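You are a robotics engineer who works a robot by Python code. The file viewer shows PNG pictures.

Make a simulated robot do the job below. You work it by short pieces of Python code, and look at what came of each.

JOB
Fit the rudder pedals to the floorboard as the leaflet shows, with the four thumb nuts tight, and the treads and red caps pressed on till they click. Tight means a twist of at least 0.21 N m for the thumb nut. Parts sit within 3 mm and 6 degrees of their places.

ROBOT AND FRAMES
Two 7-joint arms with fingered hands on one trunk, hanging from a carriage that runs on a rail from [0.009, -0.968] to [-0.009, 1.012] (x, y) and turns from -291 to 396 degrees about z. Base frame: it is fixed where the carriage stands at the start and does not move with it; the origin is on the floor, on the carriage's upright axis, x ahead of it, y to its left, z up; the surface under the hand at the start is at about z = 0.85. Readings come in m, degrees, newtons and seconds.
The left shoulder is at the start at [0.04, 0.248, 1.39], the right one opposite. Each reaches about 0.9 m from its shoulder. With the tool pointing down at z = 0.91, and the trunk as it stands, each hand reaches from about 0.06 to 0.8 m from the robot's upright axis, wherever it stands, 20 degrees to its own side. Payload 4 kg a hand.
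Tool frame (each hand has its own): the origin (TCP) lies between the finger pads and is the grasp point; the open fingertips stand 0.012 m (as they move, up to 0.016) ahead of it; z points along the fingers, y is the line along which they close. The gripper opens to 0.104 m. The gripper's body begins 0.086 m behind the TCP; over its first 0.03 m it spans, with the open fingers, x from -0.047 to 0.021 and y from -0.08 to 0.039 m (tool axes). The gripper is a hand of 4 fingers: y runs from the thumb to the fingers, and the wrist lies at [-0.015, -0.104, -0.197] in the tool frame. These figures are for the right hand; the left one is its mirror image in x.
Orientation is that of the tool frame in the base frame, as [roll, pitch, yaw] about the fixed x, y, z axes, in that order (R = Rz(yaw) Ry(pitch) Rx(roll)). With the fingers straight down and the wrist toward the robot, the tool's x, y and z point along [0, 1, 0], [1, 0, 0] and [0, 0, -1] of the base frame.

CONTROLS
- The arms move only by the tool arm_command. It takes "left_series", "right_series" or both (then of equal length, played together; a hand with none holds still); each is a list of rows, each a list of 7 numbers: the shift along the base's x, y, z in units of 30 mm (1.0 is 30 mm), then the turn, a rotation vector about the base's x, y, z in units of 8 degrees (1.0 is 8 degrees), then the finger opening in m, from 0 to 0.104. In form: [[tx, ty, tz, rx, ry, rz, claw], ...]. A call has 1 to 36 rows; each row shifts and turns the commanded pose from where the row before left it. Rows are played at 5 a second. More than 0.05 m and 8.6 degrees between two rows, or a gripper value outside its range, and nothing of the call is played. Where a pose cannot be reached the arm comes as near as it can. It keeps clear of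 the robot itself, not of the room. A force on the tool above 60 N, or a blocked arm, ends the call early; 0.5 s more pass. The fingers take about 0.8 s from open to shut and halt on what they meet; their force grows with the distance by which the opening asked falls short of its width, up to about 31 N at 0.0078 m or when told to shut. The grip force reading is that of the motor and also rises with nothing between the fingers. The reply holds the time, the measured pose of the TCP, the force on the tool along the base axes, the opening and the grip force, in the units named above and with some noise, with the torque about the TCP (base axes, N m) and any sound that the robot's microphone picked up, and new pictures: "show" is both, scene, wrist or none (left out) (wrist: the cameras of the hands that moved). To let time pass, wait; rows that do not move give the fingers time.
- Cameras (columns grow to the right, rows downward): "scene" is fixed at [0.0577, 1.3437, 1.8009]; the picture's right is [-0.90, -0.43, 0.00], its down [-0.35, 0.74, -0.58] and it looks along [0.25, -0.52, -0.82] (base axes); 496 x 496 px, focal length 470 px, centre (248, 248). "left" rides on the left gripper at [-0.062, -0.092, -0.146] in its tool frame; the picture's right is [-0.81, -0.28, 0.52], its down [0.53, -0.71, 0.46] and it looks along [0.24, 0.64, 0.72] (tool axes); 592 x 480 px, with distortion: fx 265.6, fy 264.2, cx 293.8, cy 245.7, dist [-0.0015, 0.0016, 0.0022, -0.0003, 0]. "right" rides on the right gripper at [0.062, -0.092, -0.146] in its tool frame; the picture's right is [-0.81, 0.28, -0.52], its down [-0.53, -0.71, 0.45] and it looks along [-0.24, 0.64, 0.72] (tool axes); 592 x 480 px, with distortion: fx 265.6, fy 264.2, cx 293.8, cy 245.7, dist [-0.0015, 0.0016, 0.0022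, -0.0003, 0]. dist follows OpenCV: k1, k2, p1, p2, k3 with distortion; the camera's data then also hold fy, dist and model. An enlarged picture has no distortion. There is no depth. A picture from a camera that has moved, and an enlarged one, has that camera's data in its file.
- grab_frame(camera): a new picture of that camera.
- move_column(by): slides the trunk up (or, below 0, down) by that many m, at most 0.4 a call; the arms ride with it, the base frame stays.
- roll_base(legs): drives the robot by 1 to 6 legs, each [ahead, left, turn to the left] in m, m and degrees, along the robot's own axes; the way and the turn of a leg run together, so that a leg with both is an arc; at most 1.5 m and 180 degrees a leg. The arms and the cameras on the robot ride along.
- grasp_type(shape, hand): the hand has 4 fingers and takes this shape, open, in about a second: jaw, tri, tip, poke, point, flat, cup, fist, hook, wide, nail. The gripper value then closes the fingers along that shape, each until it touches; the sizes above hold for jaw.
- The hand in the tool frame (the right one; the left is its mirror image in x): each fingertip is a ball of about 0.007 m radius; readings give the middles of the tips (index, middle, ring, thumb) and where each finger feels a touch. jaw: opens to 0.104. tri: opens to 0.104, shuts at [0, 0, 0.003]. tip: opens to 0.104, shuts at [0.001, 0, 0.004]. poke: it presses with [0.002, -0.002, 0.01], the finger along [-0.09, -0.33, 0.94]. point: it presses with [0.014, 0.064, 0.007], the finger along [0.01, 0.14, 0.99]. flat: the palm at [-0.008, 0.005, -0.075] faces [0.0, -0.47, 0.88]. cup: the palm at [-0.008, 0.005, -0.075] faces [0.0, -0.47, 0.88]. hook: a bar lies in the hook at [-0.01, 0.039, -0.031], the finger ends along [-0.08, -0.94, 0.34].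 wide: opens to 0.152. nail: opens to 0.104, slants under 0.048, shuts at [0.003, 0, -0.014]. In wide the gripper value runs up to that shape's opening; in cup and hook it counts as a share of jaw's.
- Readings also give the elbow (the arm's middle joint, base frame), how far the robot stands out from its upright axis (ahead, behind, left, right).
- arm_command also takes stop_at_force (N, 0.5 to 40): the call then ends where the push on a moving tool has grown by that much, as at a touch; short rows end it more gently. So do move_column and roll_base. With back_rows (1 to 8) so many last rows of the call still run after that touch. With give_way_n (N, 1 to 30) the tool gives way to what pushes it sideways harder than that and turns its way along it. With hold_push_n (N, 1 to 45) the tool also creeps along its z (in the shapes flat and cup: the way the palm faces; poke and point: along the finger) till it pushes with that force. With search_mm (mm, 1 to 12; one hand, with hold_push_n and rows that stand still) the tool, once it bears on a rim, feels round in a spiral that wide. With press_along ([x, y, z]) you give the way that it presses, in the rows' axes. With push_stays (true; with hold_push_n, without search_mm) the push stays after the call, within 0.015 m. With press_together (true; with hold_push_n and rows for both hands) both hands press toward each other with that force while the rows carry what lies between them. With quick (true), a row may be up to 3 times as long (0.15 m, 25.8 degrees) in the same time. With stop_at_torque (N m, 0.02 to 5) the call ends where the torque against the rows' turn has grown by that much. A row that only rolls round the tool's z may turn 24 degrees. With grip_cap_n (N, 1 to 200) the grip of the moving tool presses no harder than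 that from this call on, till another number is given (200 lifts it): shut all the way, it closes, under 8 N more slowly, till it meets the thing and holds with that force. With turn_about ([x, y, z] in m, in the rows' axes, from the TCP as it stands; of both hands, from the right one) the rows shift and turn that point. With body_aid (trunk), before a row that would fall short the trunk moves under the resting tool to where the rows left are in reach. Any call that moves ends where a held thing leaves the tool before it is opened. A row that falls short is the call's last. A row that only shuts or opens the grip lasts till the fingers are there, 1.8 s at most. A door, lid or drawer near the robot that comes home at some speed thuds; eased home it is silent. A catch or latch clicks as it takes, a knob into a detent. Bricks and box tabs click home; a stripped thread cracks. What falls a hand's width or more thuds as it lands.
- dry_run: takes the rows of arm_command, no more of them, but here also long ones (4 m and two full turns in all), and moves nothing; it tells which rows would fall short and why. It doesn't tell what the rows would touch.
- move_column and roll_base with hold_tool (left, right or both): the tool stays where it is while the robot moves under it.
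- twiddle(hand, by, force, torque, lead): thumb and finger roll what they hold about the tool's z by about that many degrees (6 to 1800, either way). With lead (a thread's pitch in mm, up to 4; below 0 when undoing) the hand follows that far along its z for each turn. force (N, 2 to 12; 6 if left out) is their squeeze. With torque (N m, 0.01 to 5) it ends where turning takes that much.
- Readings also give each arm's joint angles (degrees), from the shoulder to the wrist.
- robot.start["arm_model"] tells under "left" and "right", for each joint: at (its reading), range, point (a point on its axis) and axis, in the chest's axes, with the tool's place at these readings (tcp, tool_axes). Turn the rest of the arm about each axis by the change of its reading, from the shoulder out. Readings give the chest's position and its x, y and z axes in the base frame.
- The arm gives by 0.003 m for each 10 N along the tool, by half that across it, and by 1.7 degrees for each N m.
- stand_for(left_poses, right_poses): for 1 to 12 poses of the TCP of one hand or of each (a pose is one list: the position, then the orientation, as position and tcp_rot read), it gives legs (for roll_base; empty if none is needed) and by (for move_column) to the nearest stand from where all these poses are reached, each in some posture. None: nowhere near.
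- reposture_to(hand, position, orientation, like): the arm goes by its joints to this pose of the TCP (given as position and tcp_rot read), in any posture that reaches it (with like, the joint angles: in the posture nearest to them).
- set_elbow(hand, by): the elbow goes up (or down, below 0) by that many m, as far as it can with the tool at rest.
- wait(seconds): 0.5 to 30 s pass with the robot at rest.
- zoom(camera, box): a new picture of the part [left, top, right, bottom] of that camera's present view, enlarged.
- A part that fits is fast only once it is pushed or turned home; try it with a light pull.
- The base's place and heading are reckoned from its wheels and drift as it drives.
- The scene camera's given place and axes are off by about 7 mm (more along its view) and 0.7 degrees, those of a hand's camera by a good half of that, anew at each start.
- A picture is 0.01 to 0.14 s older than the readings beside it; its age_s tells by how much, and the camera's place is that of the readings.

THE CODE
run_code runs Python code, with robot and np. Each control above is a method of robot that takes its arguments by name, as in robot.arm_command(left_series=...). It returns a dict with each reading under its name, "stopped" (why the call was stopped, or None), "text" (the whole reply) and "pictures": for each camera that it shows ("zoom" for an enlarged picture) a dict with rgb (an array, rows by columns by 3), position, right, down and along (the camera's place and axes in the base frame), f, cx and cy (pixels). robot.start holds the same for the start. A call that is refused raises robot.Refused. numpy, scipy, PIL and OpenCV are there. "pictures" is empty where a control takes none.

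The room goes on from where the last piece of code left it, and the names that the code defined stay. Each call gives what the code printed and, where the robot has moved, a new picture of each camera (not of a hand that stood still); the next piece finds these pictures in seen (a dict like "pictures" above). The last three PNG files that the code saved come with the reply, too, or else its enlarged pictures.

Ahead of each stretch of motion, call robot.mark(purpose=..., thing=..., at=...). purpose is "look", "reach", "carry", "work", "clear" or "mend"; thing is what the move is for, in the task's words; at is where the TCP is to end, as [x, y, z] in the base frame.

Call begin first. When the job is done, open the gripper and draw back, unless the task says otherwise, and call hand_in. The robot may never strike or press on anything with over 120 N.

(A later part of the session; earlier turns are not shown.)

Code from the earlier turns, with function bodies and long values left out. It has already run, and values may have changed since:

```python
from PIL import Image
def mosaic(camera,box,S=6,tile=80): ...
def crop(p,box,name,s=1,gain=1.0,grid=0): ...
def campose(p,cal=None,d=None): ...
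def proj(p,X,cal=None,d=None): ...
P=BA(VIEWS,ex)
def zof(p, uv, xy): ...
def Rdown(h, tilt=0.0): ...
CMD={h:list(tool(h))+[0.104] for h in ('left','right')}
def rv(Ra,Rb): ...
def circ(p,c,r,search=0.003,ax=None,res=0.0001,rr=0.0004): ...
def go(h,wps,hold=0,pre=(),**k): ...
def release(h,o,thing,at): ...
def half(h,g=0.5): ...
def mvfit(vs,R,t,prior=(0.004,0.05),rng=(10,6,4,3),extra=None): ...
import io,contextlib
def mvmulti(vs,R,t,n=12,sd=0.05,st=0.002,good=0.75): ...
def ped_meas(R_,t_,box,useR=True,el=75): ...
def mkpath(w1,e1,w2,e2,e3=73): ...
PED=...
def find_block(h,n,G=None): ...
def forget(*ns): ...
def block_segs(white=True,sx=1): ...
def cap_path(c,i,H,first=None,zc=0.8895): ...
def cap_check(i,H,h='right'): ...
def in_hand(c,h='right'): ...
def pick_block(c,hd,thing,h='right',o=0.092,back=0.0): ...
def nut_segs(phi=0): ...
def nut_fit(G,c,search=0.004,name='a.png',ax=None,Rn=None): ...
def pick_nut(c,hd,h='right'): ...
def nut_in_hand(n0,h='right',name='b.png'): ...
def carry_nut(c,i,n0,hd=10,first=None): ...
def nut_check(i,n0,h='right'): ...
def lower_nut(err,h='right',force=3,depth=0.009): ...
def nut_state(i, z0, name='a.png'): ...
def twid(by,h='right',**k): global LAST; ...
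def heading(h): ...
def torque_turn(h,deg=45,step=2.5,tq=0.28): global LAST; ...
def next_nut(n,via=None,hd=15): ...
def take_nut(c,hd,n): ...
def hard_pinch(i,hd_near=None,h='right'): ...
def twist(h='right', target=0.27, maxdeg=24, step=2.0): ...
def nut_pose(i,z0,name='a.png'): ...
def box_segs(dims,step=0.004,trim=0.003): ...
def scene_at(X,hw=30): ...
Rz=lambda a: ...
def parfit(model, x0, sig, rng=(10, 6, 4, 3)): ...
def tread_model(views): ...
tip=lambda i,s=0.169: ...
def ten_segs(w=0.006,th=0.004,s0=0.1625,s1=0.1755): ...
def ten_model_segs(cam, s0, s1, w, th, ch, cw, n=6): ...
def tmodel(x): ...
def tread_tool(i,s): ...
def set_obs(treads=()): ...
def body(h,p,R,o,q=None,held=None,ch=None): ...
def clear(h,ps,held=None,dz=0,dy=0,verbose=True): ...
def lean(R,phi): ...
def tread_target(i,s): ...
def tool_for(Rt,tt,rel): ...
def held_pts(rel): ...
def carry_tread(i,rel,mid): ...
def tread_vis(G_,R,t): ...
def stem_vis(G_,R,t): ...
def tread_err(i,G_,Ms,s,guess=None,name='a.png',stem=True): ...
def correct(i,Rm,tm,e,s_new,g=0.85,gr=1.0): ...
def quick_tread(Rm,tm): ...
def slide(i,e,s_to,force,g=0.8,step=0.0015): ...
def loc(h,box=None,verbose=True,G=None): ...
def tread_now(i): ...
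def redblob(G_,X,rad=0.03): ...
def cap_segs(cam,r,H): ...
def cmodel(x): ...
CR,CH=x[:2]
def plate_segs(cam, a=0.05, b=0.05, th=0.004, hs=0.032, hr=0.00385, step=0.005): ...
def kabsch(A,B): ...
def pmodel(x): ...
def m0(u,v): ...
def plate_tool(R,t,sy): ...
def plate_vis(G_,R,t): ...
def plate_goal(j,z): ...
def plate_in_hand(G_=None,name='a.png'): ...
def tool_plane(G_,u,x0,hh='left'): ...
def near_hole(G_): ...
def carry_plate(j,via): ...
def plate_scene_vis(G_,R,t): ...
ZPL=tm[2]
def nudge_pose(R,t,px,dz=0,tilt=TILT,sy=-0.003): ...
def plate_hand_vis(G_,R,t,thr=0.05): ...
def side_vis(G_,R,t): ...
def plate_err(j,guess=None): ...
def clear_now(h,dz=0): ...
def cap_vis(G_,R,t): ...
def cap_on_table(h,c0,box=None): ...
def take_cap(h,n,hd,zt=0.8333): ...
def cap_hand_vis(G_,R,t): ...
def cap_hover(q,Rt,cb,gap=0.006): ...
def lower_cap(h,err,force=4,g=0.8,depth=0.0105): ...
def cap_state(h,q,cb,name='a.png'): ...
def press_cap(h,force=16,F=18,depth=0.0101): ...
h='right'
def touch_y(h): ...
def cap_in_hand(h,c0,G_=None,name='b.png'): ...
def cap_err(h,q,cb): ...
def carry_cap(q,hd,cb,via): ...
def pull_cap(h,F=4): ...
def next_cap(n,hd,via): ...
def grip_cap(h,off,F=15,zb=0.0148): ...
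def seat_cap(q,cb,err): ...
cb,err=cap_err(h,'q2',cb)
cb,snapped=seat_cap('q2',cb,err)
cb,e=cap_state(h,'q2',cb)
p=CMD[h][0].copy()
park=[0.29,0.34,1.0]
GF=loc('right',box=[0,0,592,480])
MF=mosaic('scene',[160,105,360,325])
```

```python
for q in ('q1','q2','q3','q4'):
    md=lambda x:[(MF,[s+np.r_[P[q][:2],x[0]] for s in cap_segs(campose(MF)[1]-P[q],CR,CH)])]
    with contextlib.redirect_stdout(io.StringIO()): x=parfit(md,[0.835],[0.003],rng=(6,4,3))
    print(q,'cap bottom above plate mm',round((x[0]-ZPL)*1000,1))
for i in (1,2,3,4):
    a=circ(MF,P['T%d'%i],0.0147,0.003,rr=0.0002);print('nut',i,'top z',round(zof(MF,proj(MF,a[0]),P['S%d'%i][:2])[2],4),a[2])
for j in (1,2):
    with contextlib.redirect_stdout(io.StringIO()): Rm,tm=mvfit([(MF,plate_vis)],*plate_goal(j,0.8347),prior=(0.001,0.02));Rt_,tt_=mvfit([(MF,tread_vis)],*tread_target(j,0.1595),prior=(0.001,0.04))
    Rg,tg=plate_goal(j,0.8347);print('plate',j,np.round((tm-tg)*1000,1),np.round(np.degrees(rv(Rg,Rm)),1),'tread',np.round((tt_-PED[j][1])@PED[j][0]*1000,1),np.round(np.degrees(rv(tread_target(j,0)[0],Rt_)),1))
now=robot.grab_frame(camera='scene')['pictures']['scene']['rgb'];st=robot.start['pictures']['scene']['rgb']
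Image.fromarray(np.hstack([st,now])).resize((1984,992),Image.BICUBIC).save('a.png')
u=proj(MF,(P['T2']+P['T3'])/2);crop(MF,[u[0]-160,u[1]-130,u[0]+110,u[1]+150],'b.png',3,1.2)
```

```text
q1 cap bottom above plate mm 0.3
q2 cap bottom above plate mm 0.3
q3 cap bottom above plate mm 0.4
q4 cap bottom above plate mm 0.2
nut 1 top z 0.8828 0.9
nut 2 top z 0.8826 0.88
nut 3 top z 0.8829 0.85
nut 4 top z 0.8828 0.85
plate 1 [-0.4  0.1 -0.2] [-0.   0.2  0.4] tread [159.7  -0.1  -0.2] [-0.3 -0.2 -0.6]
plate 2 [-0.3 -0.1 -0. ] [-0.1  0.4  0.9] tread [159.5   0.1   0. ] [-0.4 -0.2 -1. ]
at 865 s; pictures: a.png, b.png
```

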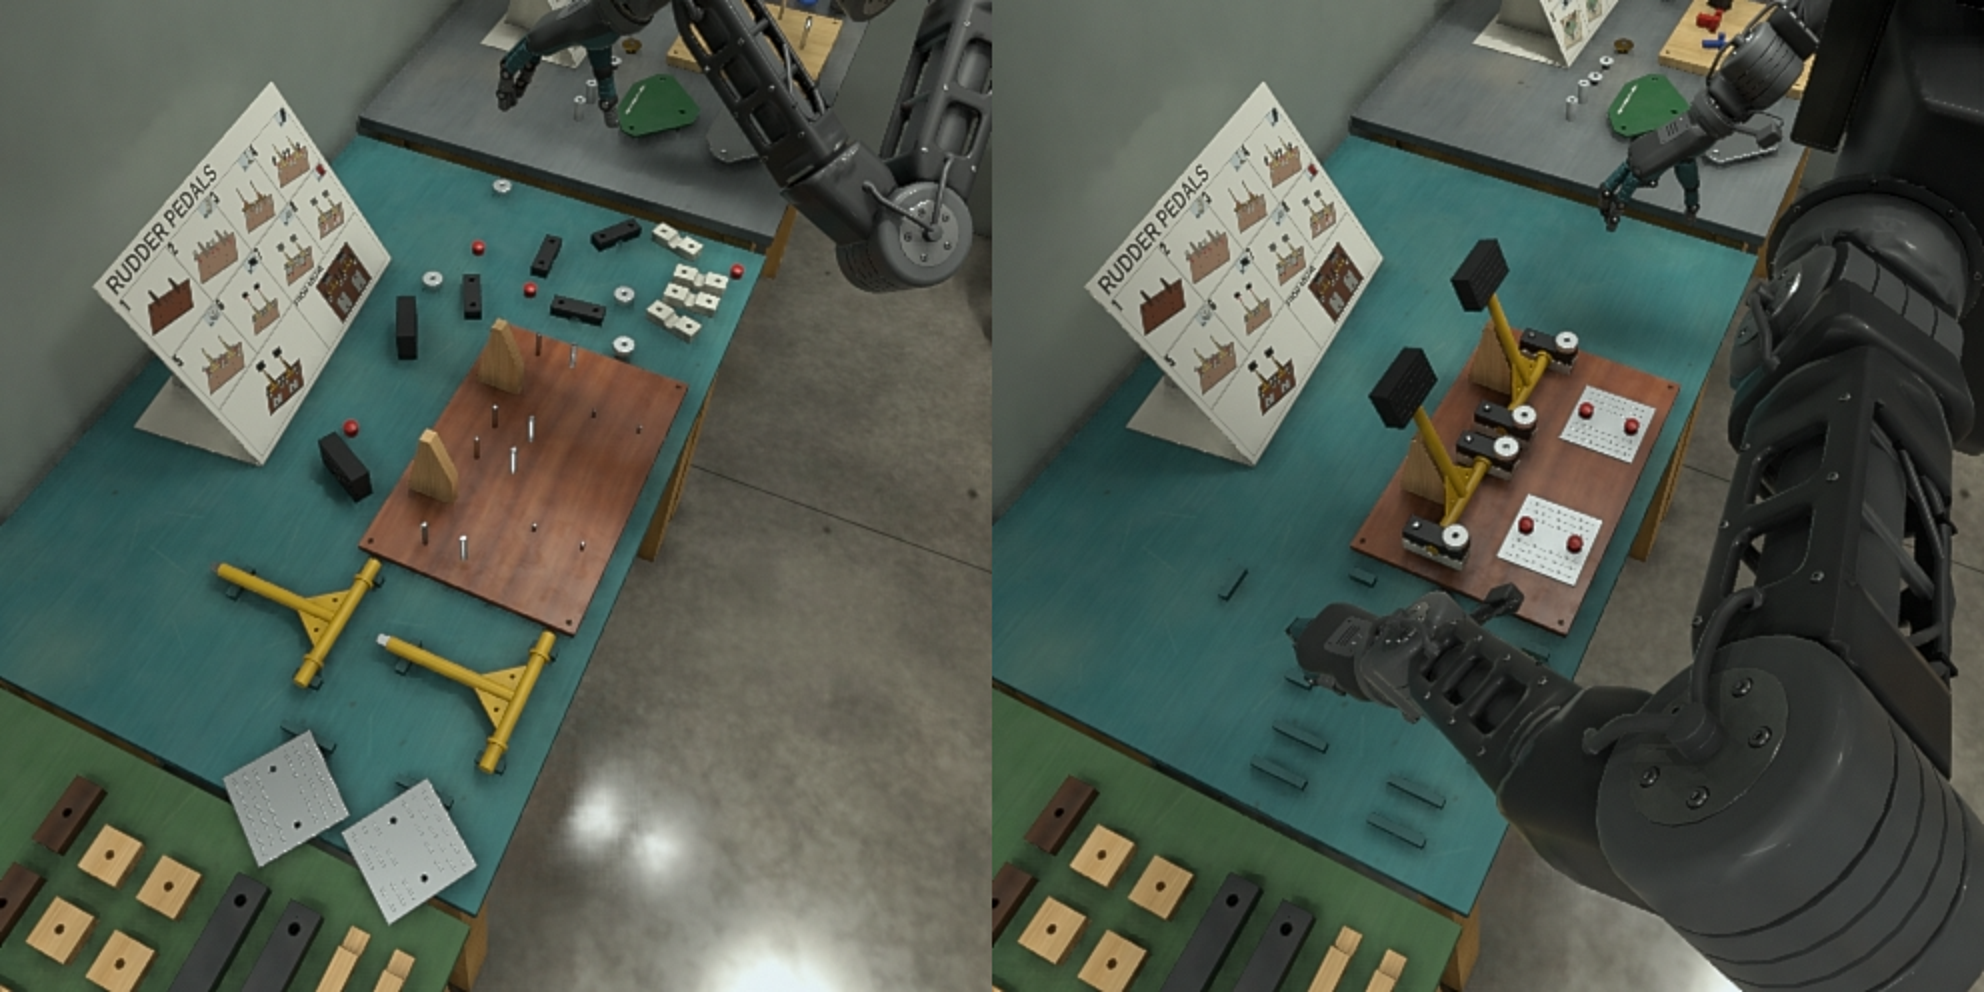

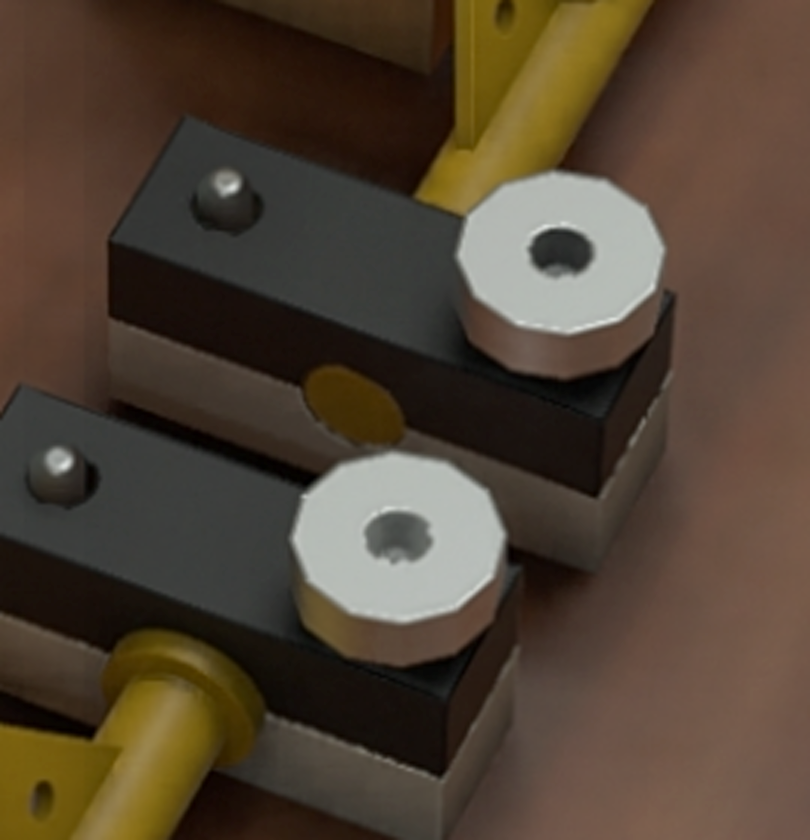

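Request:
hand_in()

```text
Handed in.
```

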